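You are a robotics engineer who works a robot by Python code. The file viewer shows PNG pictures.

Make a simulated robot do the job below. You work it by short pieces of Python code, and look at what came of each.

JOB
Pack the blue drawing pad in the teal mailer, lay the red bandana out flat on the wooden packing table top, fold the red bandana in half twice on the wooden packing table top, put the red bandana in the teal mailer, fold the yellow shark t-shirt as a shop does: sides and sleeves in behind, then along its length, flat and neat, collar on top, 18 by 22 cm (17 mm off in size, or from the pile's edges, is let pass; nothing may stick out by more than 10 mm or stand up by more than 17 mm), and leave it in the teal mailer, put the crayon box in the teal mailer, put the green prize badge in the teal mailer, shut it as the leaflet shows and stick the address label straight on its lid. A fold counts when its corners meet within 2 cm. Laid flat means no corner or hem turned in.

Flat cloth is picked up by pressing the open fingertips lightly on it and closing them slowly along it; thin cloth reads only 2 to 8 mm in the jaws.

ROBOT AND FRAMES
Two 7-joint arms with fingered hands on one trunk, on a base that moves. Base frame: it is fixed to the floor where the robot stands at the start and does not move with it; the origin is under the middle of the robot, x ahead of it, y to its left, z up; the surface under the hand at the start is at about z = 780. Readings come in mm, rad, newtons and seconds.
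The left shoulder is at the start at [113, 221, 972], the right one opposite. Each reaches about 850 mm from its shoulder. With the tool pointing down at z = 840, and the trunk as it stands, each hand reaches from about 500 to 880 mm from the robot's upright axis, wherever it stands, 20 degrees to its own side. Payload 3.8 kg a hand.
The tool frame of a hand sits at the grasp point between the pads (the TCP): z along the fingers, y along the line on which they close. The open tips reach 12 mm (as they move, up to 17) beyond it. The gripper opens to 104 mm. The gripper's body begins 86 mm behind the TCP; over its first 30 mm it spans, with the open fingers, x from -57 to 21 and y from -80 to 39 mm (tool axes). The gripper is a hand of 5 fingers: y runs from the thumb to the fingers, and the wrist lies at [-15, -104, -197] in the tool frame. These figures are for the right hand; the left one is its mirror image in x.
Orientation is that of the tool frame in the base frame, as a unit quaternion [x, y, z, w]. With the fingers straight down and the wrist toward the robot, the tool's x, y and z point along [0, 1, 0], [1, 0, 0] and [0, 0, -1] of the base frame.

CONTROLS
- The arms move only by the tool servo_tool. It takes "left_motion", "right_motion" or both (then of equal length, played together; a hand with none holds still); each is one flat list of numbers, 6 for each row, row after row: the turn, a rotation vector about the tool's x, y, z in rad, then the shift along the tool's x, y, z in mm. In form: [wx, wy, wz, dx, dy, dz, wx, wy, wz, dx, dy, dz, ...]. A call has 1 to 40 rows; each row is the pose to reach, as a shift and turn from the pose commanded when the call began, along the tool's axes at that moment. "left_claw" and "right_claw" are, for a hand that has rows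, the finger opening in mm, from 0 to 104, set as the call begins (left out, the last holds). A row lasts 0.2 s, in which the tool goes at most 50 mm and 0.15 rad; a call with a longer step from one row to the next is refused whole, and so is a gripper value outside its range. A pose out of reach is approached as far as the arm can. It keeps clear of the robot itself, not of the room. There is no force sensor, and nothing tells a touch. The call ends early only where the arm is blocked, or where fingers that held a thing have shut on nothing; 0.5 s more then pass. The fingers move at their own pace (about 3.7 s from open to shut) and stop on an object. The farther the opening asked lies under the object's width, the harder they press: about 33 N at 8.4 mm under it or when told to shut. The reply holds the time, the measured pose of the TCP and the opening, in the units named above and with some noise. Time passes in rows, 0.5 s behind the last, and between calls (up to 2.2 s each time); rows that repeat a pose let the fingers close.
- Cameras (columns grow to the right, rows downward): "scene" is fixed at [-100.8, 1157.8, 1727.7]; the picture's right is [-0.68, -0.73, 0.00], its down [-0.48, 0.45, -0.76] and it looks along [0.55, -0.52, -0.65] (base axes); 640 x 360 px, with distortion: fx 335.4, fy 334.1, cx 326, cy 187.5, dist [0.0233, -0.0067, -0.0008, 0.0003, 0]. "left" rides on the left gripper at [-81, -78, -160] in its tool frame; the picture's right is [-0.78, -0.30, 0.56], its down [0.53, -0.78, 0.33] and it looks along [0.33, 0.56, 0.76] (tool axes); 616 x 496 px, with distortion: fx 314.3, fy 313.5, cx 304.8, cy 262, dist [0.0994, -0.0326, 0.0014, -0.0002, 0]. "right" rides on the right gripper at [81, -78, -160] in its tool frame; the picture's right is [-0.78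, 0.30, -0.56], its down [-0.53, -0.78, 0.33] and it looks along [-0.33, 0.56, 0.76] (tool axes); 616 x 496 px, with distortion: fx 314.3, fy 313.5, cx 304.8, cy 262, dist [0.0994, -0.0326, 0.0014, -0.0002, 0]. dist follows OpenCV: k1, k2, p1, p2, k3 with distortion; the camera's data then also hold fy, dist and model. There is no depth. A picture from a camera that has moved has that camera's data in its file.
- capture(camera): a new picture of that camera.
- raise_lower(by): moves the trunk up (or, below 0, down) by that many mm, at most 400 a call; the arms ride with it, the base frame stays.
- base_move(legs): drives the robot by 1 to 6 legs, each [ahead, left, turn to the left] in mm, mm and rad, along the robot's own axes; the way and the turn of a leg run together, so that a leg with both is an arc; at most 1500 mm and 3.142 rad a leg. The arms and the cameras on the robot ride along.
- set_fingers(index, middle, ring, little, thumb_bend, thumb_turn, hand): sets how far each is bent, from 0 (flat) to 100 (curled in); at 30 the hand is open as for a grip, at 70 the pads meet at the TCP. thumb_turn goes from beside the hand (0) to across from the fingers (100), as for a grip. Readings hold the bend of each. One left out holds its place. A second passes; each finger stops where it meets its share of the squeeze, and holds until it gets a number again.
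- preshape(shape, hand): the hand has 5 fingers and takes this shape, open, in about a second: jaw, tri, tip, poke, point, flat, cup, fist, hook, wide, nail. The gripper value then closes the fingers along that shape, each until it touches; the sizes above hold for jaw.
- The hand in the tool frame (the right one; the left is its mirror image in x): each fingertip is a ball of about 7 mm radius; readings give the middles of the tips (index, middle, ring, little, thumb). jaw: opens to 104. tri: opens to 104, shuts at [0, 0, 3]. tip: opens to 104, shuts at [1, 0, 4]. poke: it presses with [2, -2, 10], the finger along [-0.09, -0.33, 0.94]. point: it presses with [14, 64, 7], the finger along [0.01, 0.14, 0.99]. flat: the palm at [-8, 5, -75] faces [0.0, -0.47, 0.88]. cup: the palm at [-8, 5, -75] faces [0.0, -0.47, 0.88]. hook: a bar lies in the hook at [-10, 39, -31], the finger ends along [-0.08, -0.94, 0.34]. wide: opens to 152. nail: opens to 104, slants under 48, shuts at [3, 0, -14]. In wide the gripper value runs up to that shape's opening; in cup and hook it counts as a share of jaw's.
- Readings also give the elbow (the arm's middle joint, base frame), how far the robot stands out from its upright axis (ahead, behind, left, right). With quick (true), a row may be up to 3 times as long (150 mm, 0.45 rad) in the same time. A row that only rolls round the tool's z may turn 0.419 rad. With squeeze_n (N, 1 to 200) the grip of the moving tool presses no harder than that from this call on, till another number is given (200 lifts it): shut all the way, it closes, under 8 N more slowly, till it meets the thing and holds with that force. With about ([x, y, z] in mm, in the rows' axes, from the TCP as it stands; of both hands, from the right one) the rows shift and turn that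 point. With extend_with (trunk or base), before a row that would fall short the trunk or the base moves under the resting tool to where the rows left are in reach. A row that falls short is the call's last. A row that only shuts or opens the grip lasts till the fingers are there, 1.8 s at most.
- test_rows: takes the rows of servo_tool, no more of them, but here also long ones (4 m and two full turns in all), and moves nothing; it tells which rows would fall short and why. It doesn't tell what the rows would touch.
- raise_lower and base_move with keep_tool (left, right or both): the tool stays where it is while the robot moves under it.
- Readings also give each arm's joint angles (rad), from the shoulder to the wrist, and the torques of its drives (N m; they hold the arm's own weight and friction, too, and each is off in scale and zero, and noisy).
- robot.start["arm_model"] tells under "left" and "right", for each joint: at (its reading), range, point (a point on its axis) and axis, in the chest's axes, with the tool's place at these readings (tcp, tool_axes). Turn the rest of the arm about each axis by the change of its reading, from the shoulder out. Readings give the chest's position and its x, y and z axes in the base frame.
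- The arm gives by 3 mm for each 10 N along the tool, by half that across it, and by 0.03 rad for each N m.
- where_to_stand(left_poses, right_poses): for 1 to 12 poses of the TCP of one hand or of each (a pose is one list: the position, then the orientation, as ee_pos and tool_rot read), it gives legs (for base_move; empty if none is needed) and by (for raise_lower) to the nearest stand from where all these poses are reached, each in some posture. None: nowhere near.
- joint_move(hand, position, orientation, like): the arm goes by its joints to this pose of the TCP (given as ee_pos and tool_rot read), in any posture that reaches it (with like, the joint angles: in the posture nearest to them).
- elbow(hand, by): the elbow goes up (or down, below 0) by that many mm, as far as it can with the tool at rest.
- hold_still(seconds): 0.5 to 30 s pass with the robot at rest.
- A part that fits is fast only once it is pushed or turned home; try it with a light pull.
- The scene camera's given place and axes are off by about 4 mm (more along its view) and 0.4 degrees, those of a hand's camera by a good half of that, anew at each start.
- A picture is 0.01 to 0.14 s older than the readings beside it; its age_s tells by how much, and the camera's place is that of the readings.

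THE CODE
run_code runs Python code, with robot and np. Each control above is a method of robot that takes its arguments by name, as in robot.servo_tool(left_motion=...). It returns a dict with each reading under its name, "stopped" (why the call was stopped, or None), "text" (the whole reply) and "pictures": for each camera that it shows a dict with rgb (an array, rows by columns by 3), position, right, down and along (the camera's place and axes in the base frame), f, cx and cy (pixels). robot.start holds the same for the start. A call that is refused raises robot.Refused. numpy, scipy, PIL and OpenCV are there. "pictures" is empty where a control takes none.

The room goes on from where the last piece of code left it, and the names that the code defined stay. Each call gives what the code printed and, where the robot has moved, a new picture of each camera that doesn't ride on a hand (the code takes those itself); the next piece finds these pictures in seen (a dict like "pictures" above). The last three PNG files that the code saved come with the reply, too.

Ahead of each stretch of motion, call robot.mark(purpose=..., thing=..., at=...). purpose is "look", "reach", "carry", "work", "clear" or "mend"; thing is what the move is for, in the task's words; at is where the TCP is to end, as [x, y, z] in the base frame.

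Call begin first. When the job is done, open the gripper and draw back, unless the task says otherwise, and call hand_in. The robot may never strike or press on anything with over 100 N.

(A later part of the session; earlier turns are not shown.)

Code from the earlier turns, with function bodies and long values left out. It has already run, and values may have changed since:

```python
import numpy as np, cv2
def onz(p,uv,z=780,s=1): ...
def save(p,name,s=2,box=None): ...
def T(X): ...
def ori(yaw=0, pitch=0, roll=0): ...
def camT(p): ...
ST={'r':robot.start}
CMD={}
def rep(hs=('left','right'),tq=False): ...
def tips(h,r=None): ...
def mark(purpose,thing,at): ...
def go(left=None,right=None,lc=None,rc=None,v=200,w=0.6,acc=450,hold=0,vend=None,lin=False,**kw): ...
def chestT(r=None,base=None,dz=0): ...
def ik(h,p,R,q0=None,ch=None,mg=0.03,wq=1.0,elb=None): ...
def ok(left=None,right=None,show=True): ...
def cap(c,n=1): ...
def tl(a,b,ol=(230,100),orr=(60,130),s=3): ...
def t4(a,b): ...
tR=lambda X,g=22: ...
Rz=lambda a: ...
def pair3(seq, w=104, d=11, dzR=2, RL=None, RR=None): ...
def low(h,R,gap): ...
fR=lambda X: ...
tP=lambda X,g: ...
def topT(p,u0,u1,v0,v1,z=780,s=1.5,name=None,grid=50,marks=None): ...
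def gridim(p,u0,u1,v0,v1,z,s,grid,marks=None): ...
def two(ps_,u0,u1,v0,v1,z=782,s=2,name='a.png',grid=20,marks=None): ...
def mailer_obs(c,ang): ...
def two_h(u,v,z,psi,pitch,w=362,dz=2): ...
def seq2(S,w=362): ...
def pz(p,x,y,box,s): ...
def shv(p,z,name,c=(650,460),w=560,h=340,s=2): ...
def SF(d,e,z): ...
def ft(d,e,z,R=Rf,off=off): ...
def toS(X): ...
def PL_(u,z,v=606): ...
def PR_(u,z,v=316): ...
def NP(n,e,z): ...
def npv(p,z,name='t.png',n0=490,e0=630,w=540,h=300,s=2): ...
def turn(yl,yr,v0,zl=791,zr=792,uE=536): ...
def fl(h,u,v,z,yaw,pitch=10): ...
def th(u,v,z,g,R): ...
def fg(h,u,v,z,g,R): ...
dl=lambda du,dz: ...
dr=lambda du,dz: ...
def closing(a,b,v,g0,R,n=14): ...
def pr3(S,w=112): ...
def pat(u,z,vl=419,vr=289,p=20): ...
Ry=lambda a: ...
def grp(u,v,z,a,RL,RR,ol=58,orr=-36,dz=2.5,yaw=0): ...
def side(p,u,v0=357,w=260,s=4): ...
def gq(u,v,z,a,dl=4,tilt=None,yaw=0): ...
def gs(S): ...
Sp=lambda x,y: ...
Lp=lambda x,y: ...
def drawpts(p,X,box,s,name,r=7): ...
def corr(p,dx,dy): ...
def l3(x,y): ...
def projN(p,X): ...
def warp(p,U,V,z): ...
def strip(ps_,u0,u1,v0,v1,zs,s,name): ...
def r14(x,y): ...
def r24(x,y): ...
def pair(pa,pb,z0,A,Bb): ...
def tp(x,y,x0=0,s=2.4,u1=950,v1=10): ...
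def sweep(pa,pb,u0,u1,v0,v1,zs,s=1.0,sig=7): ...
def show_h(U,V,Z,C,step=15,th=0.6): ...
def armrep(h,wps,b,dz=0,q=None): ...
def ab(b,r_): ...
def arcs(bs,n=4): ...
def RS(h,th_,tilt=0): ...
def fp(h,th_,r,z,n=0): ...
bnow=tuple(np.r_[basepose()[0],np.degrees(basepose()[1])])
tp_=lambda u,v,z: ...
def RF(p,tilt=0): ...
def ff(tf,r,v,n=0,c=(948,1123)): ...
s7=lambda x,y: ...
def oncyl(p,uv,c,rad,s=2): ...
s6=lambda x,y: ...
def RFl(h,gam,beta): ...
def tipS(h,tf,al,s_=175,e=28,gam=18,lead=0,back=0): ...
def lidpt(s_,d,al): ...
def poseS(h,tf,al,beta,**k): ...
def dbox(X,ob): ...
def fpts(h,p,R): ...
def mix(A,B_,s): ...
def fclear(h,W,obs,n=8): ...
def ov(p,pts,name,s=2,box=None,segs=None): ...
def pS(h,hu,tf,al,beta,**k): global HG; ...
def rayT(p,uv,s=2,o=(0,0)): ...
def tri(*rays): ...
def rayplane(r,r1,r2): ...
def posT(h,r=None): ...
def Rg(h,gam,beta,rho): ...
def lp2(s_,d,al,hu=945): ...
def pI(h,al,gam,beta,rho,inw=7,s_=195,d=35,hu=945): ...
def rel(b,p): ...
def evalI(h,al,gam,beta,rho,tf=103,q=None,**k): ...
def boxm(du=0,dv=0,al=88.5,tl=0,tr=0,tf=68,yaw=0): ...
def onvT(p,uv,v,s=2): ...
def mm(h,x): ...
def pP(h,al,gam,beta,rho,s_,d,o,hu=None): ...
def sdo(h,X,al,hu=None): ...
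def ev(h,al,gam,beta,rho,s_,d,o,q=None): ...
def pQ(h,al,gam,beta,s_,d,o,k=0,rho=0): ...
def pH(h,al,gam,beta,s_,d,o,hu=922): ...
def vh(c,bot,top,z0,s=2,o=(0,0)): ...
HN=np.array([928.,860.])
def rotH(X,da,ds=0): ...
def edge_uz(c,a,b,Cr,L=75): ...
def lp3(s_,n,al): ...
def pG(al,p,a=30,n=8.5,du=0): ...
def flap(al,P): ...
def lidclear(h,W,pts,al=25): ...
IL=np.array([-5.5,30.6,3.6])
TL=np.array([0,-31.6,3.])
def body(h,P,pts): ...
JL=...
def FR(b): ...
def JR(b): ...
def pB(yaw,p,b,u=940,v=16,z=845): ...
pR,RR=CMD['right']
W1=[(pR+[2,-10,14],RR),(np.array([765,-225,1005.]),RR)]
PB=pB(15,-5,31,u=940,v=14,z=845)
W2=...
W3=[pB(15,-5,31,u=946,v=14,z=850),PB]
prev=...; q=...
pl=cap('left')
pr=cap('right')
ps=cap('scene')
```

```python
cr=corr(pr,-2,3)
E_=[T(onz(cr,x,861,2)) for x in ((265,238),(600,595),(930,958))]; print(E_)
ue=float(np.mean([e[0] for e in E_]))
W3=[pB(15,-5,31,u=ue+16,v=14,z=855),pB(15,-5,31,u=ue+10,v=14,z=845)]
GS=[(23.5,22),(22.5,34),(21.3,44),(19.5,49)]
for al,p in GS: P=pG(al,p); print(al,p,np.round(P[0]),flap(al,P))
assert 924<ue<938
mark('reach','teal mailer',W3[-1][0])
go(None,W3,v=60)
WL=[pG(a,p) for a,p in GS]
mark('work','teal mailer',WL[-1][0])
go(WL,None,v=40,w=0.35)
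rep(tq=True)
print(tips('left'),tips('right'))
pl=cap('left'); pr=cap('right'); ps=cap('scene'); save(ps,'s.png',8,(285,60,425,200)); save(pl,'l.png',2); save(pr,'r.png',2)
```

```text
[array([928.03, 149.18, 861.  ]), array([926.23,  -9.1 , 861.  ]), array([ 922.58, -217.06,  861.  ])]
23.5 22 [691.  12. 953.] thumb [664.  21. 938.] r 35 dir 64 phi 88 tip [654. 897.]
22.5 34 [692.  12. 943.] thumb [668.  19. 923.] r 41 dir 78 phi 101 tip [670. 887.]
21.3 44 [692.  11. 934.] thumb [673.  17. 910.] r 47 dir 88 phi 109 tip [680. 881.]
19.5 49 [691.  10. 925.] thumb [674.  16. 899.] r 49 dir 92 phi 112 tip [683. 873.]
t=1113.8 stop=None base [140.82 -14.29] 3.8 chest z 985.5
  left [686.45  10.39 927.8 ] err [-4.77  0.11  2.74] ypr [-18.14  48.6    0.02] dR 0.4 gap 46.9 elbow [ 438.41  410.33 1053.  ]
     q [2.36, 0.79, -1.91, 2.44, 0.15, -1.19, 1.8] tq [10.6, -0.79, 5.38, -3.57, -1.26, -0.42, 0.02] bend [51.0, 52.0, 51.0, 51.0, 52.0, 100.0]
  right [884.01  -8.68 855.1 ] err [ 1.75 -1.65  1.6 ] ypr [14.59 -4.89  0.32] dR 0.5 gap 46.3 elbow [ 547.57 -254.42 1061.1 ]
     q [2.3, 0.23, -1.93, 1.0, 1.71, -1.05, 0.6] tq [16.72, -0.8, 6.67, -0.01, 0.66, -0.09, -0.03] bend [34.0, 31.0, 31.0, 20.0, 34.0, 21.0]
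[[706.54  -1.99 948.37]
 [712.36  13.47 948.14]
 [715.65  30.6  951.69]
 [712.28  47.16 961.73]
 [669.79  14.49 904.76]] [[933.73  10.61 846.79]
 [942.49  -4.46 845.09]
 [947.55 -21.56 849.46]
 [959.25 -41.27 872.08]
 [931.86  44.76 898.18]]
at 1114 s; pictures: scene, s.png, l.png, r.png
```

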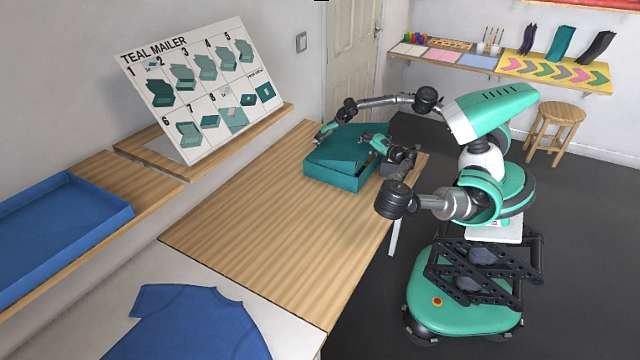

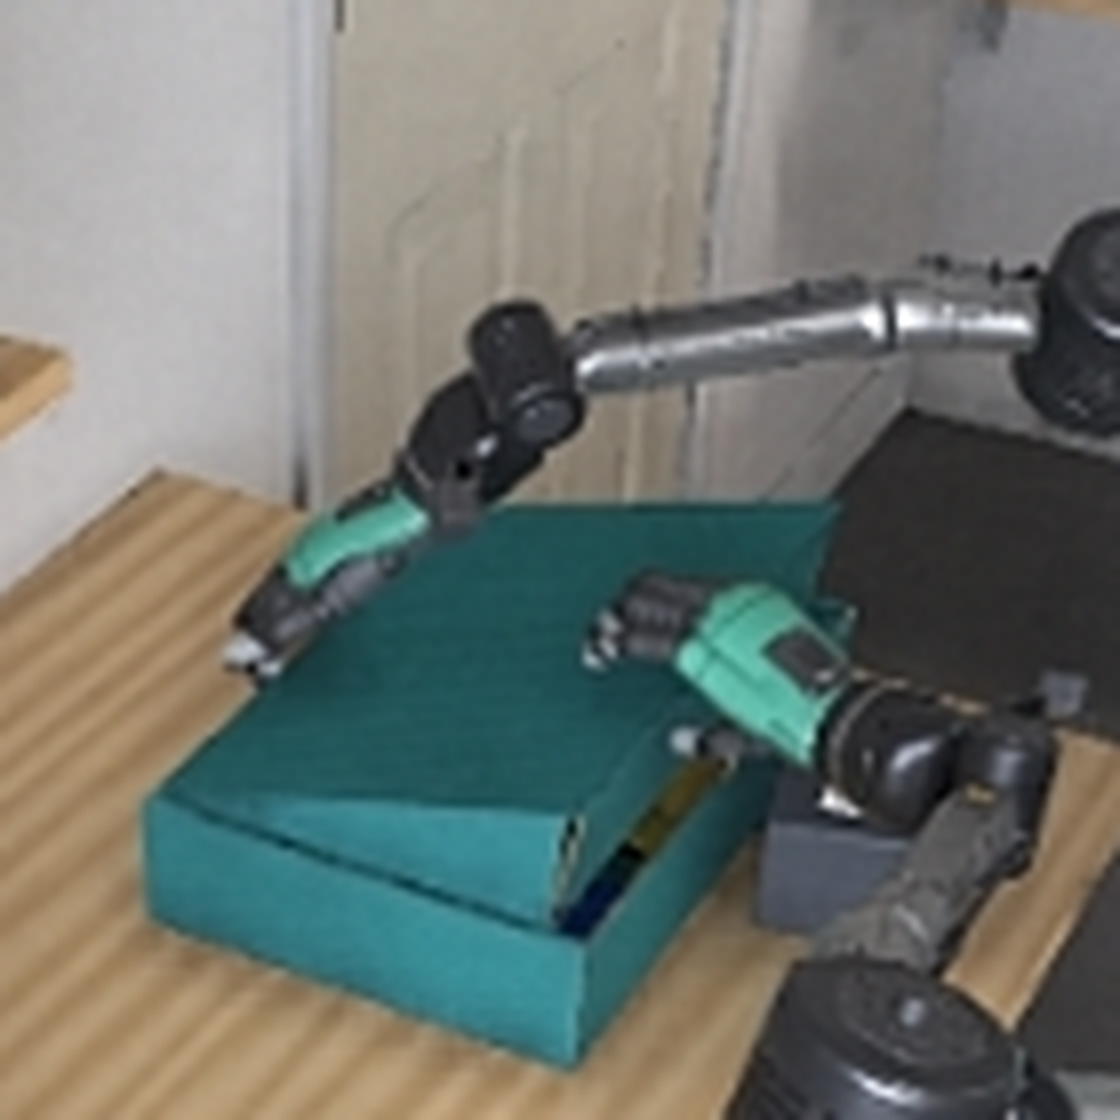

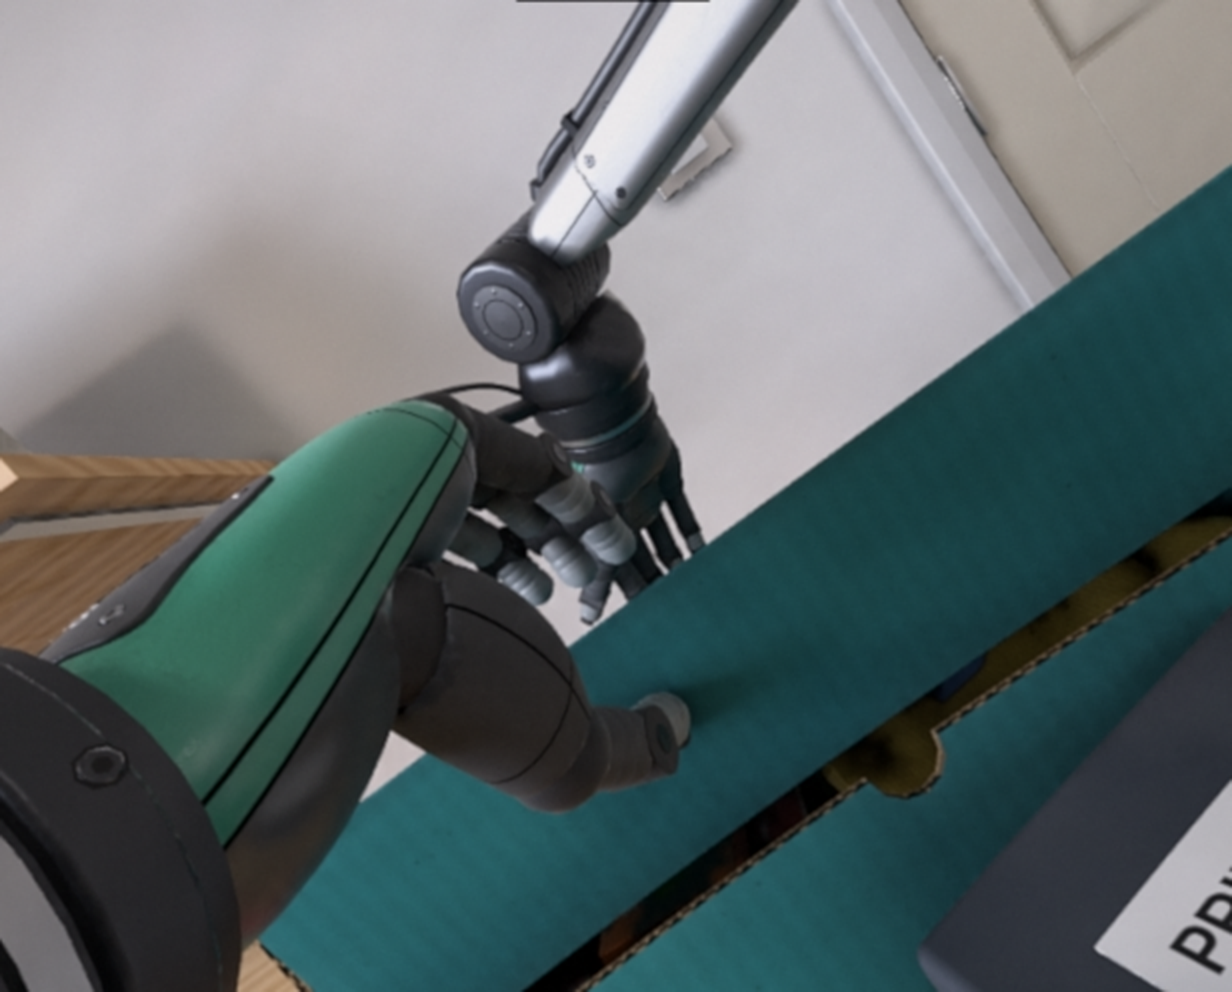

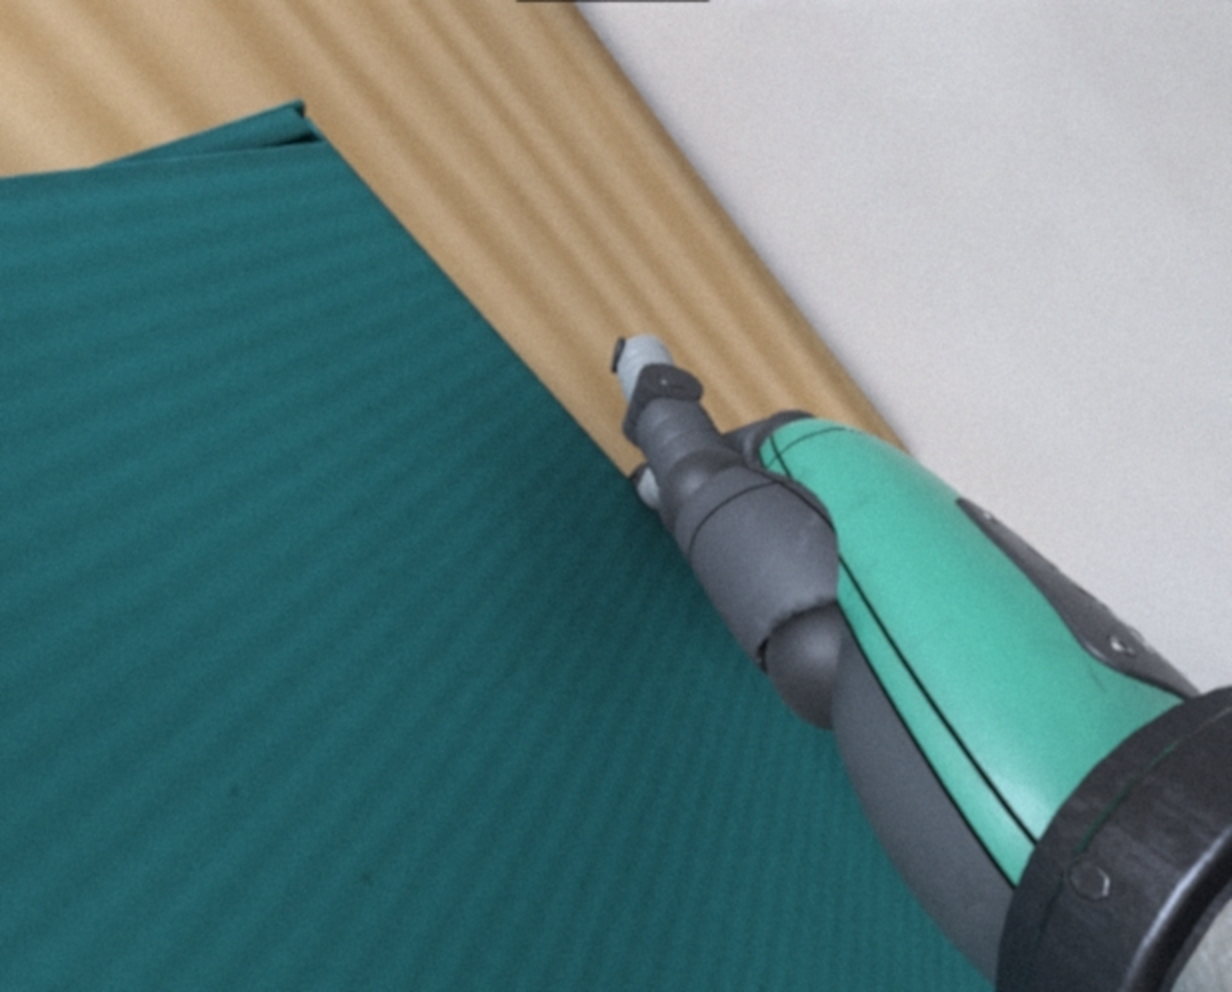

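```python
def ray2(c,uv):
    o,d=rayT(c,uv); d2=np.array([d[0],d[2]]); return np.array([o[0],o[2]]),d2/np.linalg.norm(d2),o,d
def circ(r2,C,R_,which):
    o,d=r2[:2]; b=(o-C)@d; c=(o-C)@(o-C)-R_**2; s=np.sqrt(max(b*b-c,0)); t=-b+which*s; return o+t*d
def front(c,cre,tip,wall):
    for a,b,w in zip(cre,tip,wall):
        C=circ(ray2(c,a),HN,264,-1); r=ray2(c,b); T1=circ(r,C,75,1); T2=circ(r,C,75,-1)
        o,d=ray2(c,w)[:2]; Wp=o+d*(859-o[1])/d[1]
        print('crease',np.round(C,1),'al',round(np.degrees(np.arctan2(C[1]-860,928-C[0])),1),'tip',np.round(T1,1),np.round(T2,1),'wall',np.round(Wp,1))
cl=corr(pl,-2.5,3.7); print(camT(cl)['position'])
front(cl,[(262,945),(640,600),(1232,168)],[(523,990),(830,765),(1232,490)],[(580,990),(865,783),(1232,535)])
save(ps,'s.png',20,(340,150,385,200))
```

```text
[496.28 -10.22 974.85]
crease [671.8 923.7] al 14.0 tip [696.7 853. ] [597.5 913.3] wall [670.5 859. ]
crease [675.6 937.5] al 17.1 tip [680.1 862.6] [607.  907.3] wall [669.9 859. ]
crease [676.1 939.1] al 17.4 tip [679.  864.1] [608.4 906.9] wall [670.4 859. ]
at 1114 s; pictures: s.png
```

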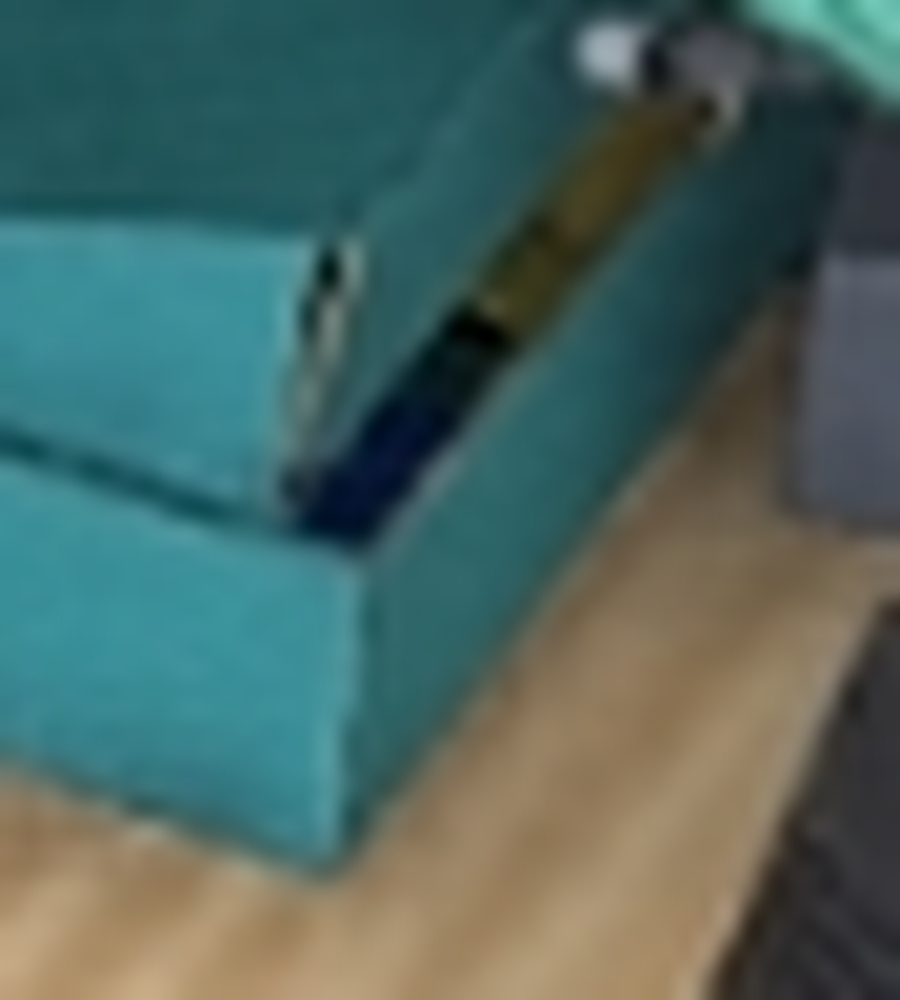

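```python
p0,R0=CMD['left']
WL=[(p0+[-3,0,-12],R0),(p0+[-9,1,-25],R0),pG(10.5,39),pG(8,28),pG(5,21)]
for p,R in WL: print(np.round(p+R@TL),np.round(p+R@IL))
ok(WL,None)
mark('work','teal mailer',WL[-1][0])
go(WL,None,v=35,w=0.35)
rep(tq=True)
print(tips('left'))
pl=cap('left'); pr=cap('right'); ps=cap('scene'); save(ps,'s.png',8,(285,60,425,200)); save(pl,'l.png',2); save(pr,'r.png',2)
```

```text
[671.  16. 887.] [708.  -2. 934.]
[665.  17. 874.] [702.  -1. 921.]
[656.  18. 872.] [700.  -2. 911.]
[648.  20. 872.] [698.  -2. 901.]
[643.  21. 867.] [697.  -2. 889.]
t=1116.7 stop=None base [140.73 -14.26] 3.8 chest z 984.1
  left [668.72  12.37 882.8 ] err [-1.21 -0.08  1.63] ypr [-18.05  21.35  -0.1 ] dR 0.4 gap 47.3 elbow [ 436.41  393.86 1086.9 ]
     q [2.5, 0.73, -1.87, 2.31, 0.88, -1.07, 1.51] tq [10.63, -1.26, 5.85, -1.9, -0.78, 0.26, 0.06] bend [51.0, 51.0, 52.0, 52.0, 52.0, 100.0]
  right [881.63  -7.92 854.3 ] err [-0.63 -0.89  0.8 ] ypr [15.1  -4.89  0.34] dR 0.4 gap 45.6 elbow [ 548.19 -255.77 1059.9 ]
     q [2.3, 0.24, -1.93, 1.02, 1.7, -1.05, 0.6] tq [17.8, 0.93, 5.67, -2.27, -0.36, 0.88, 0.16] bend [29.0, 31.0, 31.0, 21.0, 34.0, 21.0]
[[696.21  -3.41 889.68]
 [702.42  12.97 889.44]
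 [705.05  29.27 893.46]
 [707.56  45.4  905.62]
 [641.21  20.68 868.13]]
at 1117 s; pictures: scene, s.png, l.png, r.png
```

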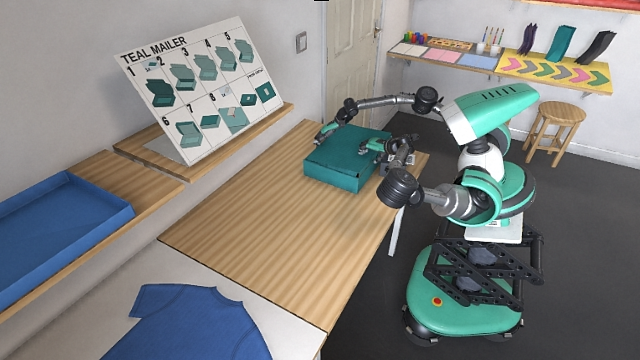

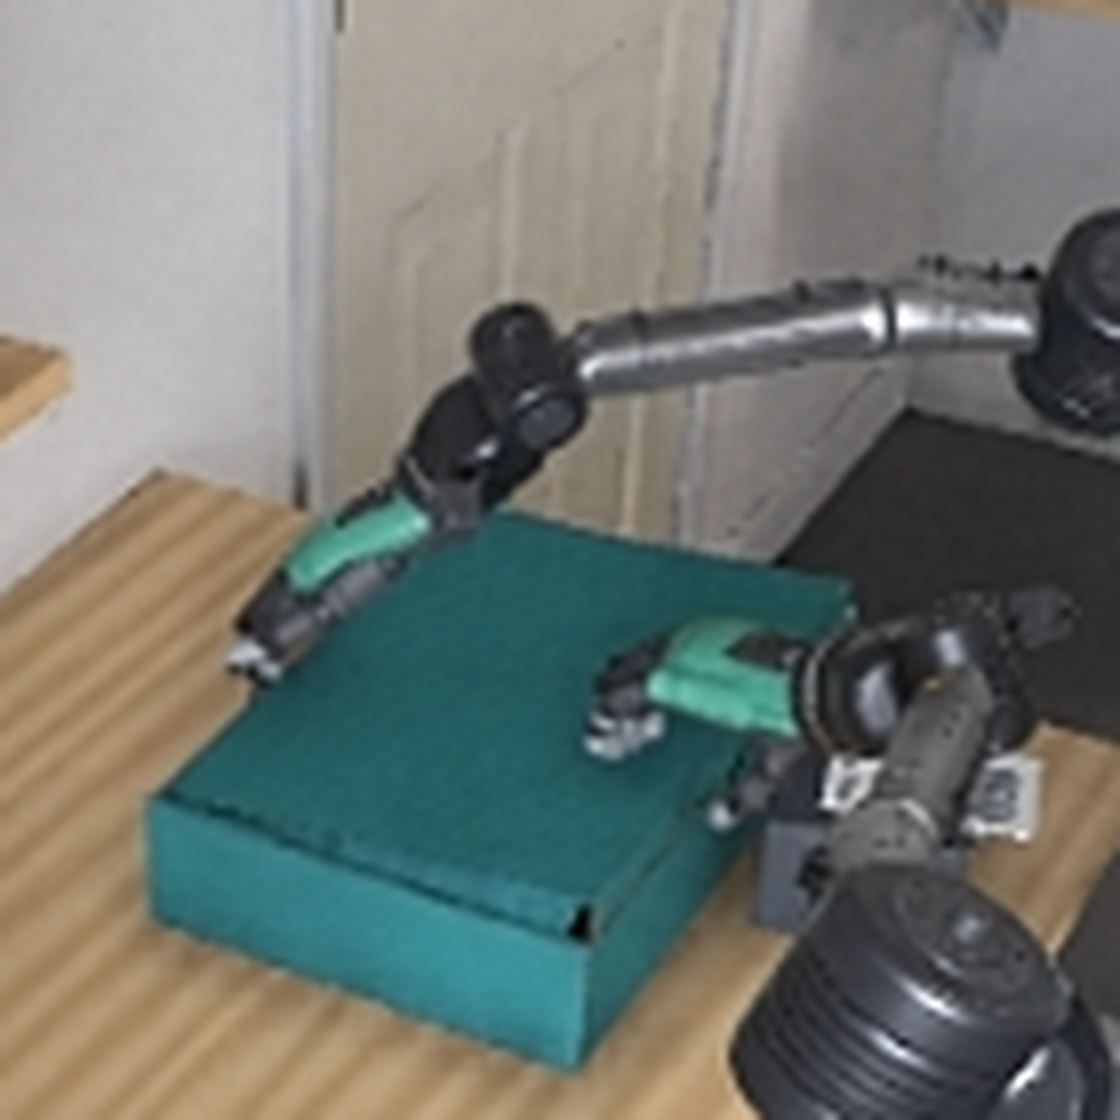

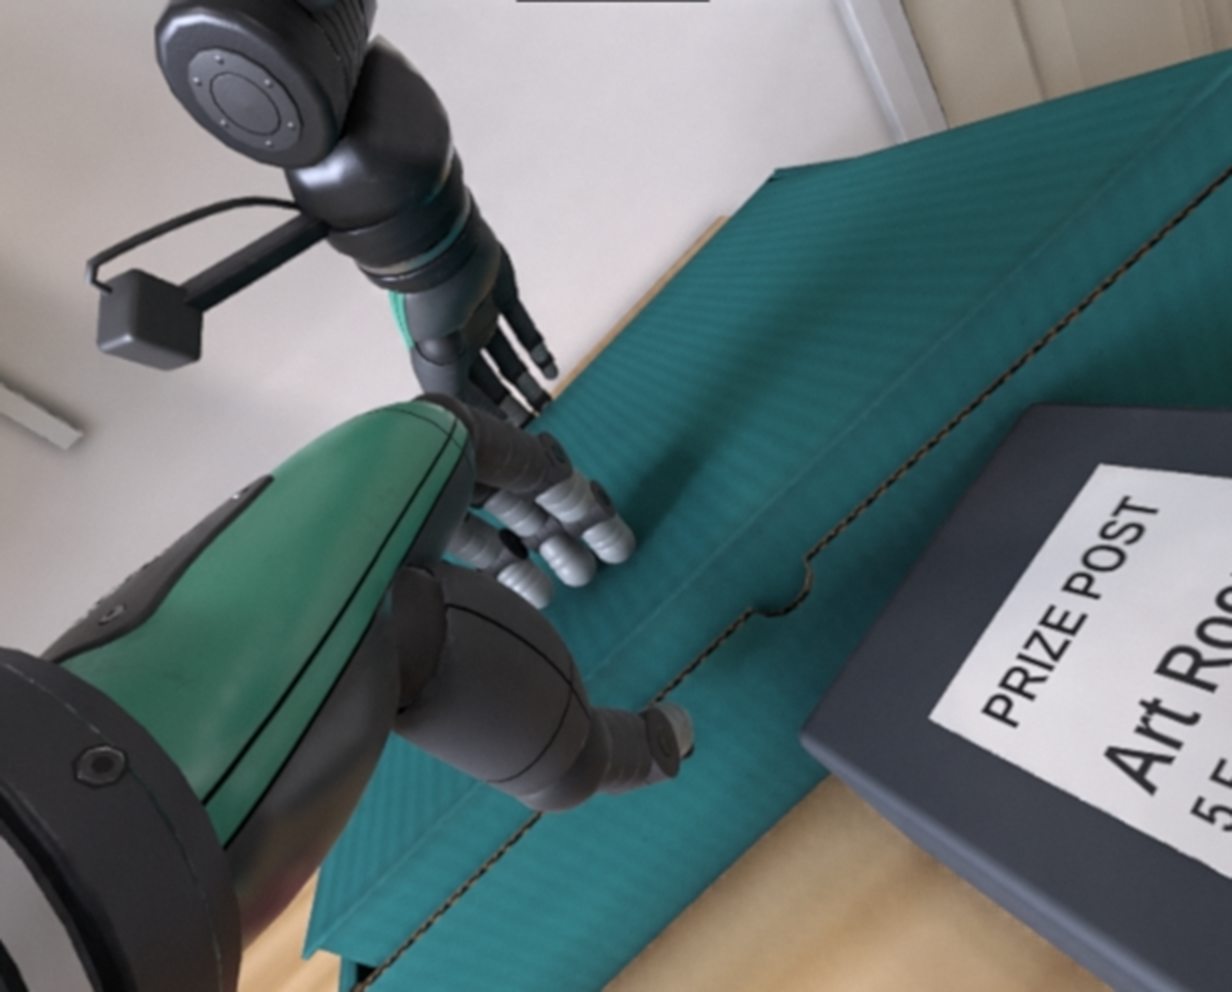

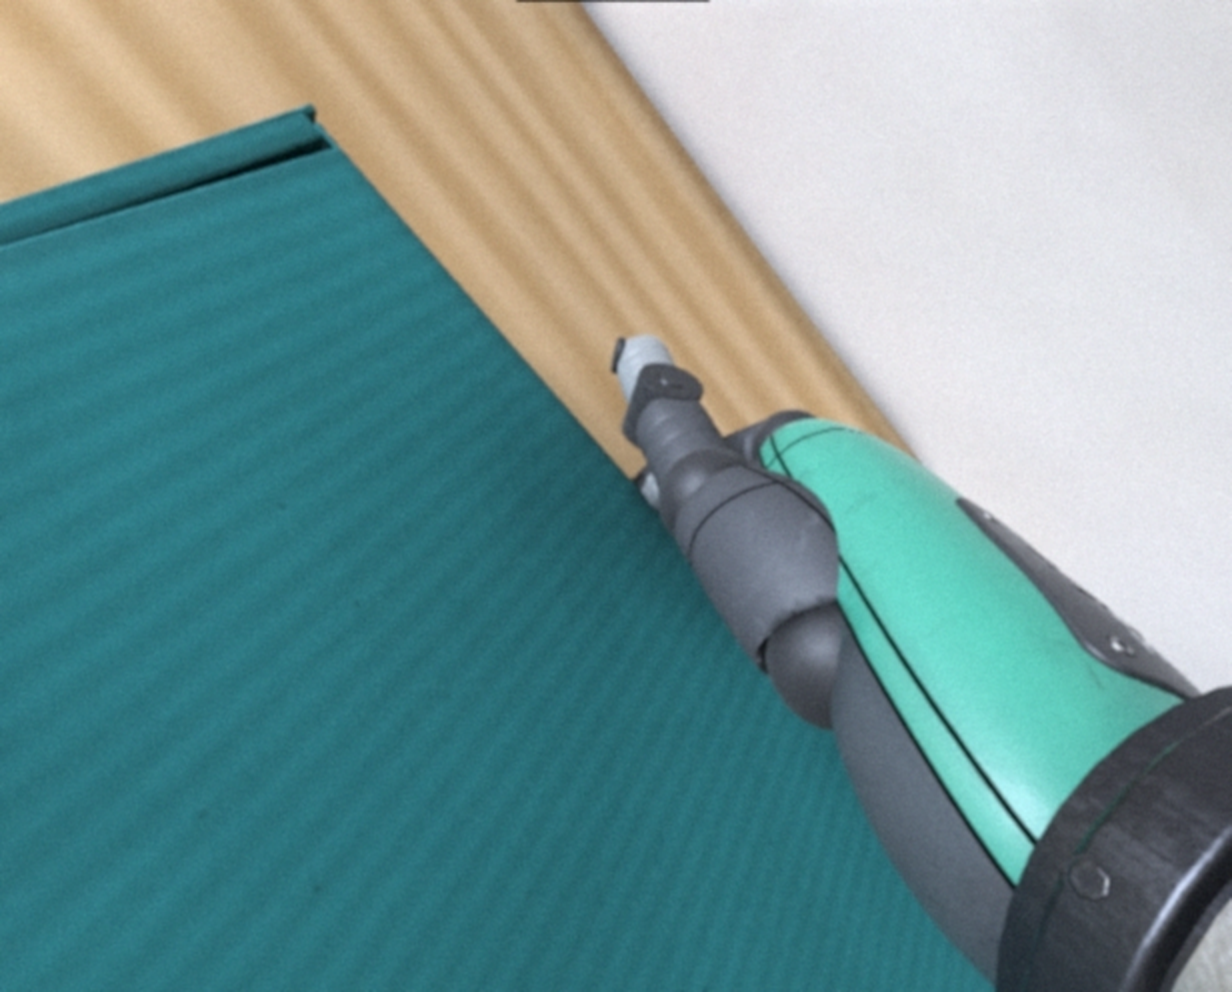

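```python
WL=[pG(2.5,17),pG(0,14,n=6.5)]
mark('work','teal mailer',WL[-1][0])
go(WL,None,v=25,w=0.35)
rep(tq=True)
print(tips('left'))
pl=cap('left'); pr=cap('right'); ps=cap('scene'); save(ps,'s.png',8,(285,60,425,200)); save(pl,'l.png',2); save(pr,'r.png',2)
```

```text
t=1117.9 stop=None base [140.85 -14.2 ] 3.8 chest z 984.3
  left [666.95  12.41 866.5 ] err [-0.69 -0.26  3.91] ypr [-17.95  14.54  -0.05] dR 0.5 gap 47.5 elbow [ 443.43  386.58 1086.9 ]
     q [2.49, 0.69, -1.87, 2.25, 1.02, -1.06, 1.42] tq [9.29, -1.55, 4.12, -1.4, -0.02, 0.1, 0.05] bend [52.0, 52.0, 52.0, 52.0, 52.0, 100.0]
  right [882.89  -7.59 854.5 ] err [ 0.63 -0.56  1.  ] ypr [15.   -4.88  0.34] dR 0.4 gap 45.6 elbow [ 548.19 -255.77 1059.9 ]
     q [2.3, 0.23, -1.93, 1.01, 1.71, -1.05, 0.6] tq [16.62, 0.14, 6.28, -1.79, 0.03, 0.19, -0.01] bend [31.0, 31.0, 31.0, 20.0, 34.0, 21.0]
[[694.75  -3.11 870.37]
 [699.72  13.26 870.38]
 [704.26  29.03 873.63]
 [708.13  44.71 886.03]
 [637.96  21.16 855.34]]
at 1118 s; pictures: scene, s.png, l.png, r.png
```

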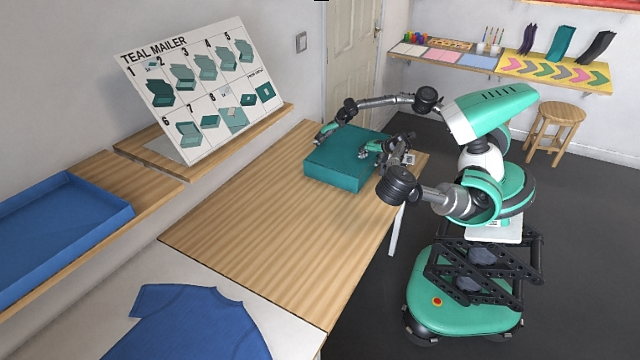

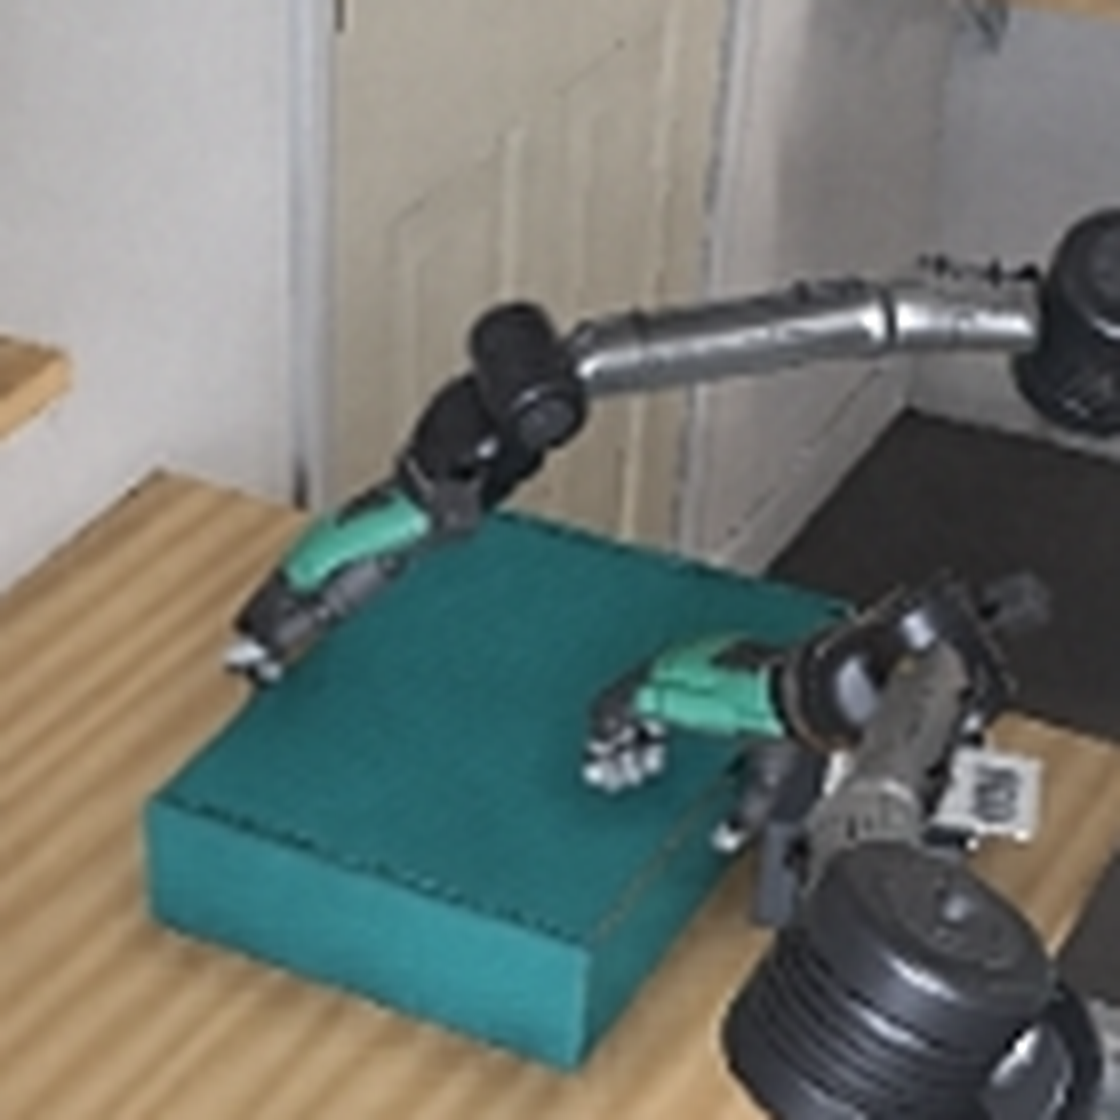

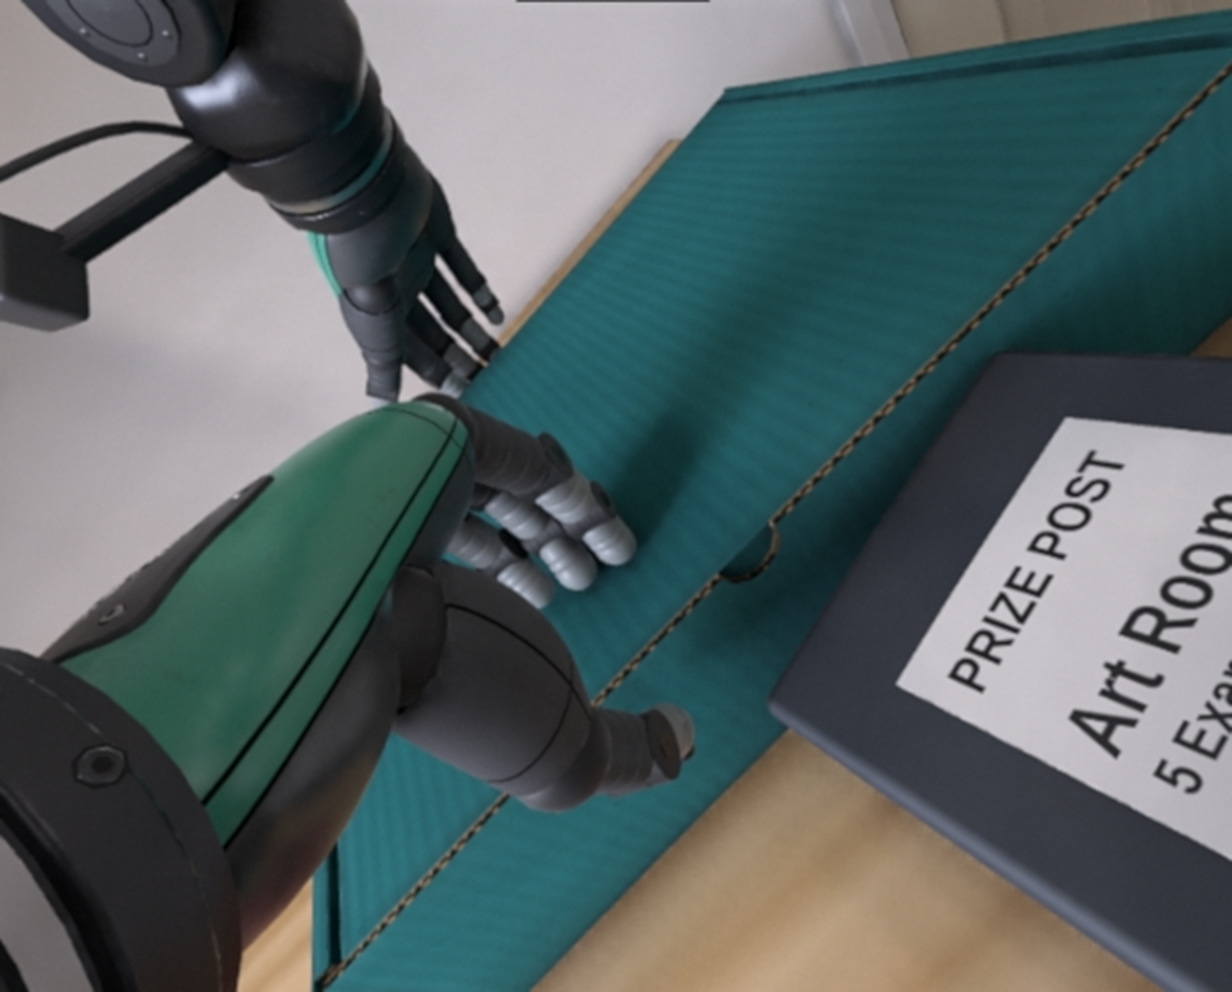

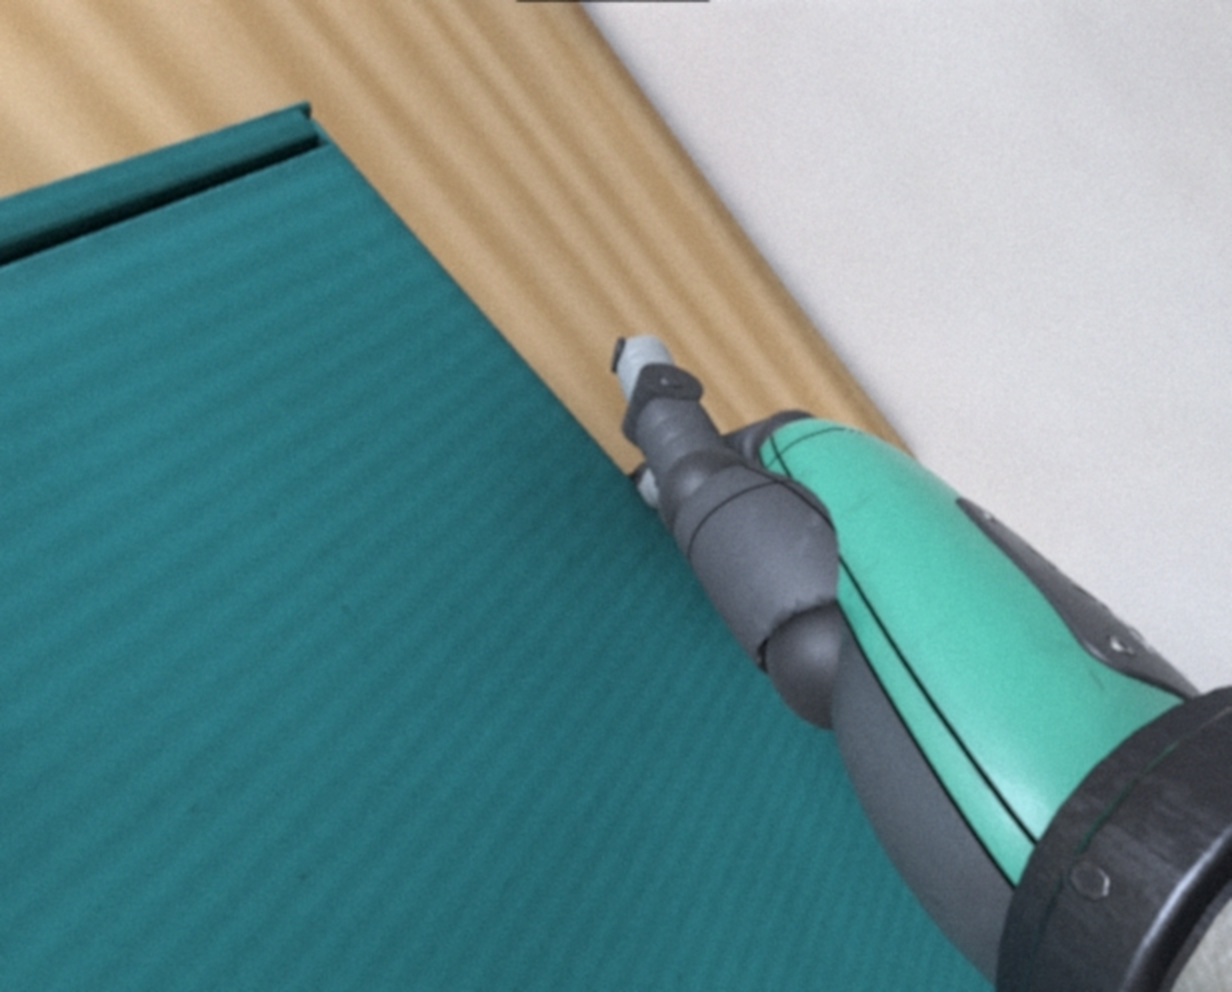

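```python
mark('work','teal mailer',pG(0,14,n=3.5)[0])
go([pG(0,14,n=3.5)],None,v=20,hold=5)
rep(('left',),tq=True); print(tips('left')[:2])
pL,RL=CMD['left']; pR,RR=CMD['right']
WL=[(pL+[0,2,25],RL),(np.array([680,70,960.]),ori(-14,20))]
WR=[(pR+[5,-2,30],RR),(np.array([860,-90,975.]),ori(15,12))]
ok(WL,WR)
mark('clear','teal mailer',WL[-1][0])
go(WL,WR,v=120,w=0.6)
rep()
pl=cap('left'); pr=cap('right'); ps=cap('scene'); save(ps,'s.png',8,(285,90,435,210)); save(pl,'l.png',2); save(pr,'r.png',2)
```

```text
t=1119.6 stop=None base [140.73 -14.26] 3.8 chest z 984.2
  left [666.25  12.53 864.4 ] err [-1.38 -0.14  4.81] ypr [-17.93  14.7    0.11] dR 0.7 gap 47.3 elbow [ 444.54  386.12 1086.  ]
     q [2.48, 0.69, -1.87, 2.25, 1.01, -1.06, 1.43] tq [8.63, -1.56, 3.57, -1.41, 0.01, 0.18, 0.02] bend [52.0, 52.0, 52.0, 52.0, 52.0, 100.0]
[[694.04  -2.99 868.34]
 [699.01  13.38 868.39]]
t=1121.8 stop=None base [140.85 -14.2 ] 3.8 chest z 985.1
  left [678.86  69.49 961.3 ] err [-1.14 -0.51  1.3 ] ypr [-14.3   19.79   0.15] dR 0.4 gap 47.7 elbow [ 392.44  426.79 1096.  ]
  right [859.36 -91.19 975.7 ] err [-0.64 -1.19  0.7 ] ypr [14.84 12.02  0.04] dR 0.2 gap 45.6 elbow [ 489.63 -370.19 1109.  ]
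at 1122 s; pictures: scene, s.png, l.png, r.png
```

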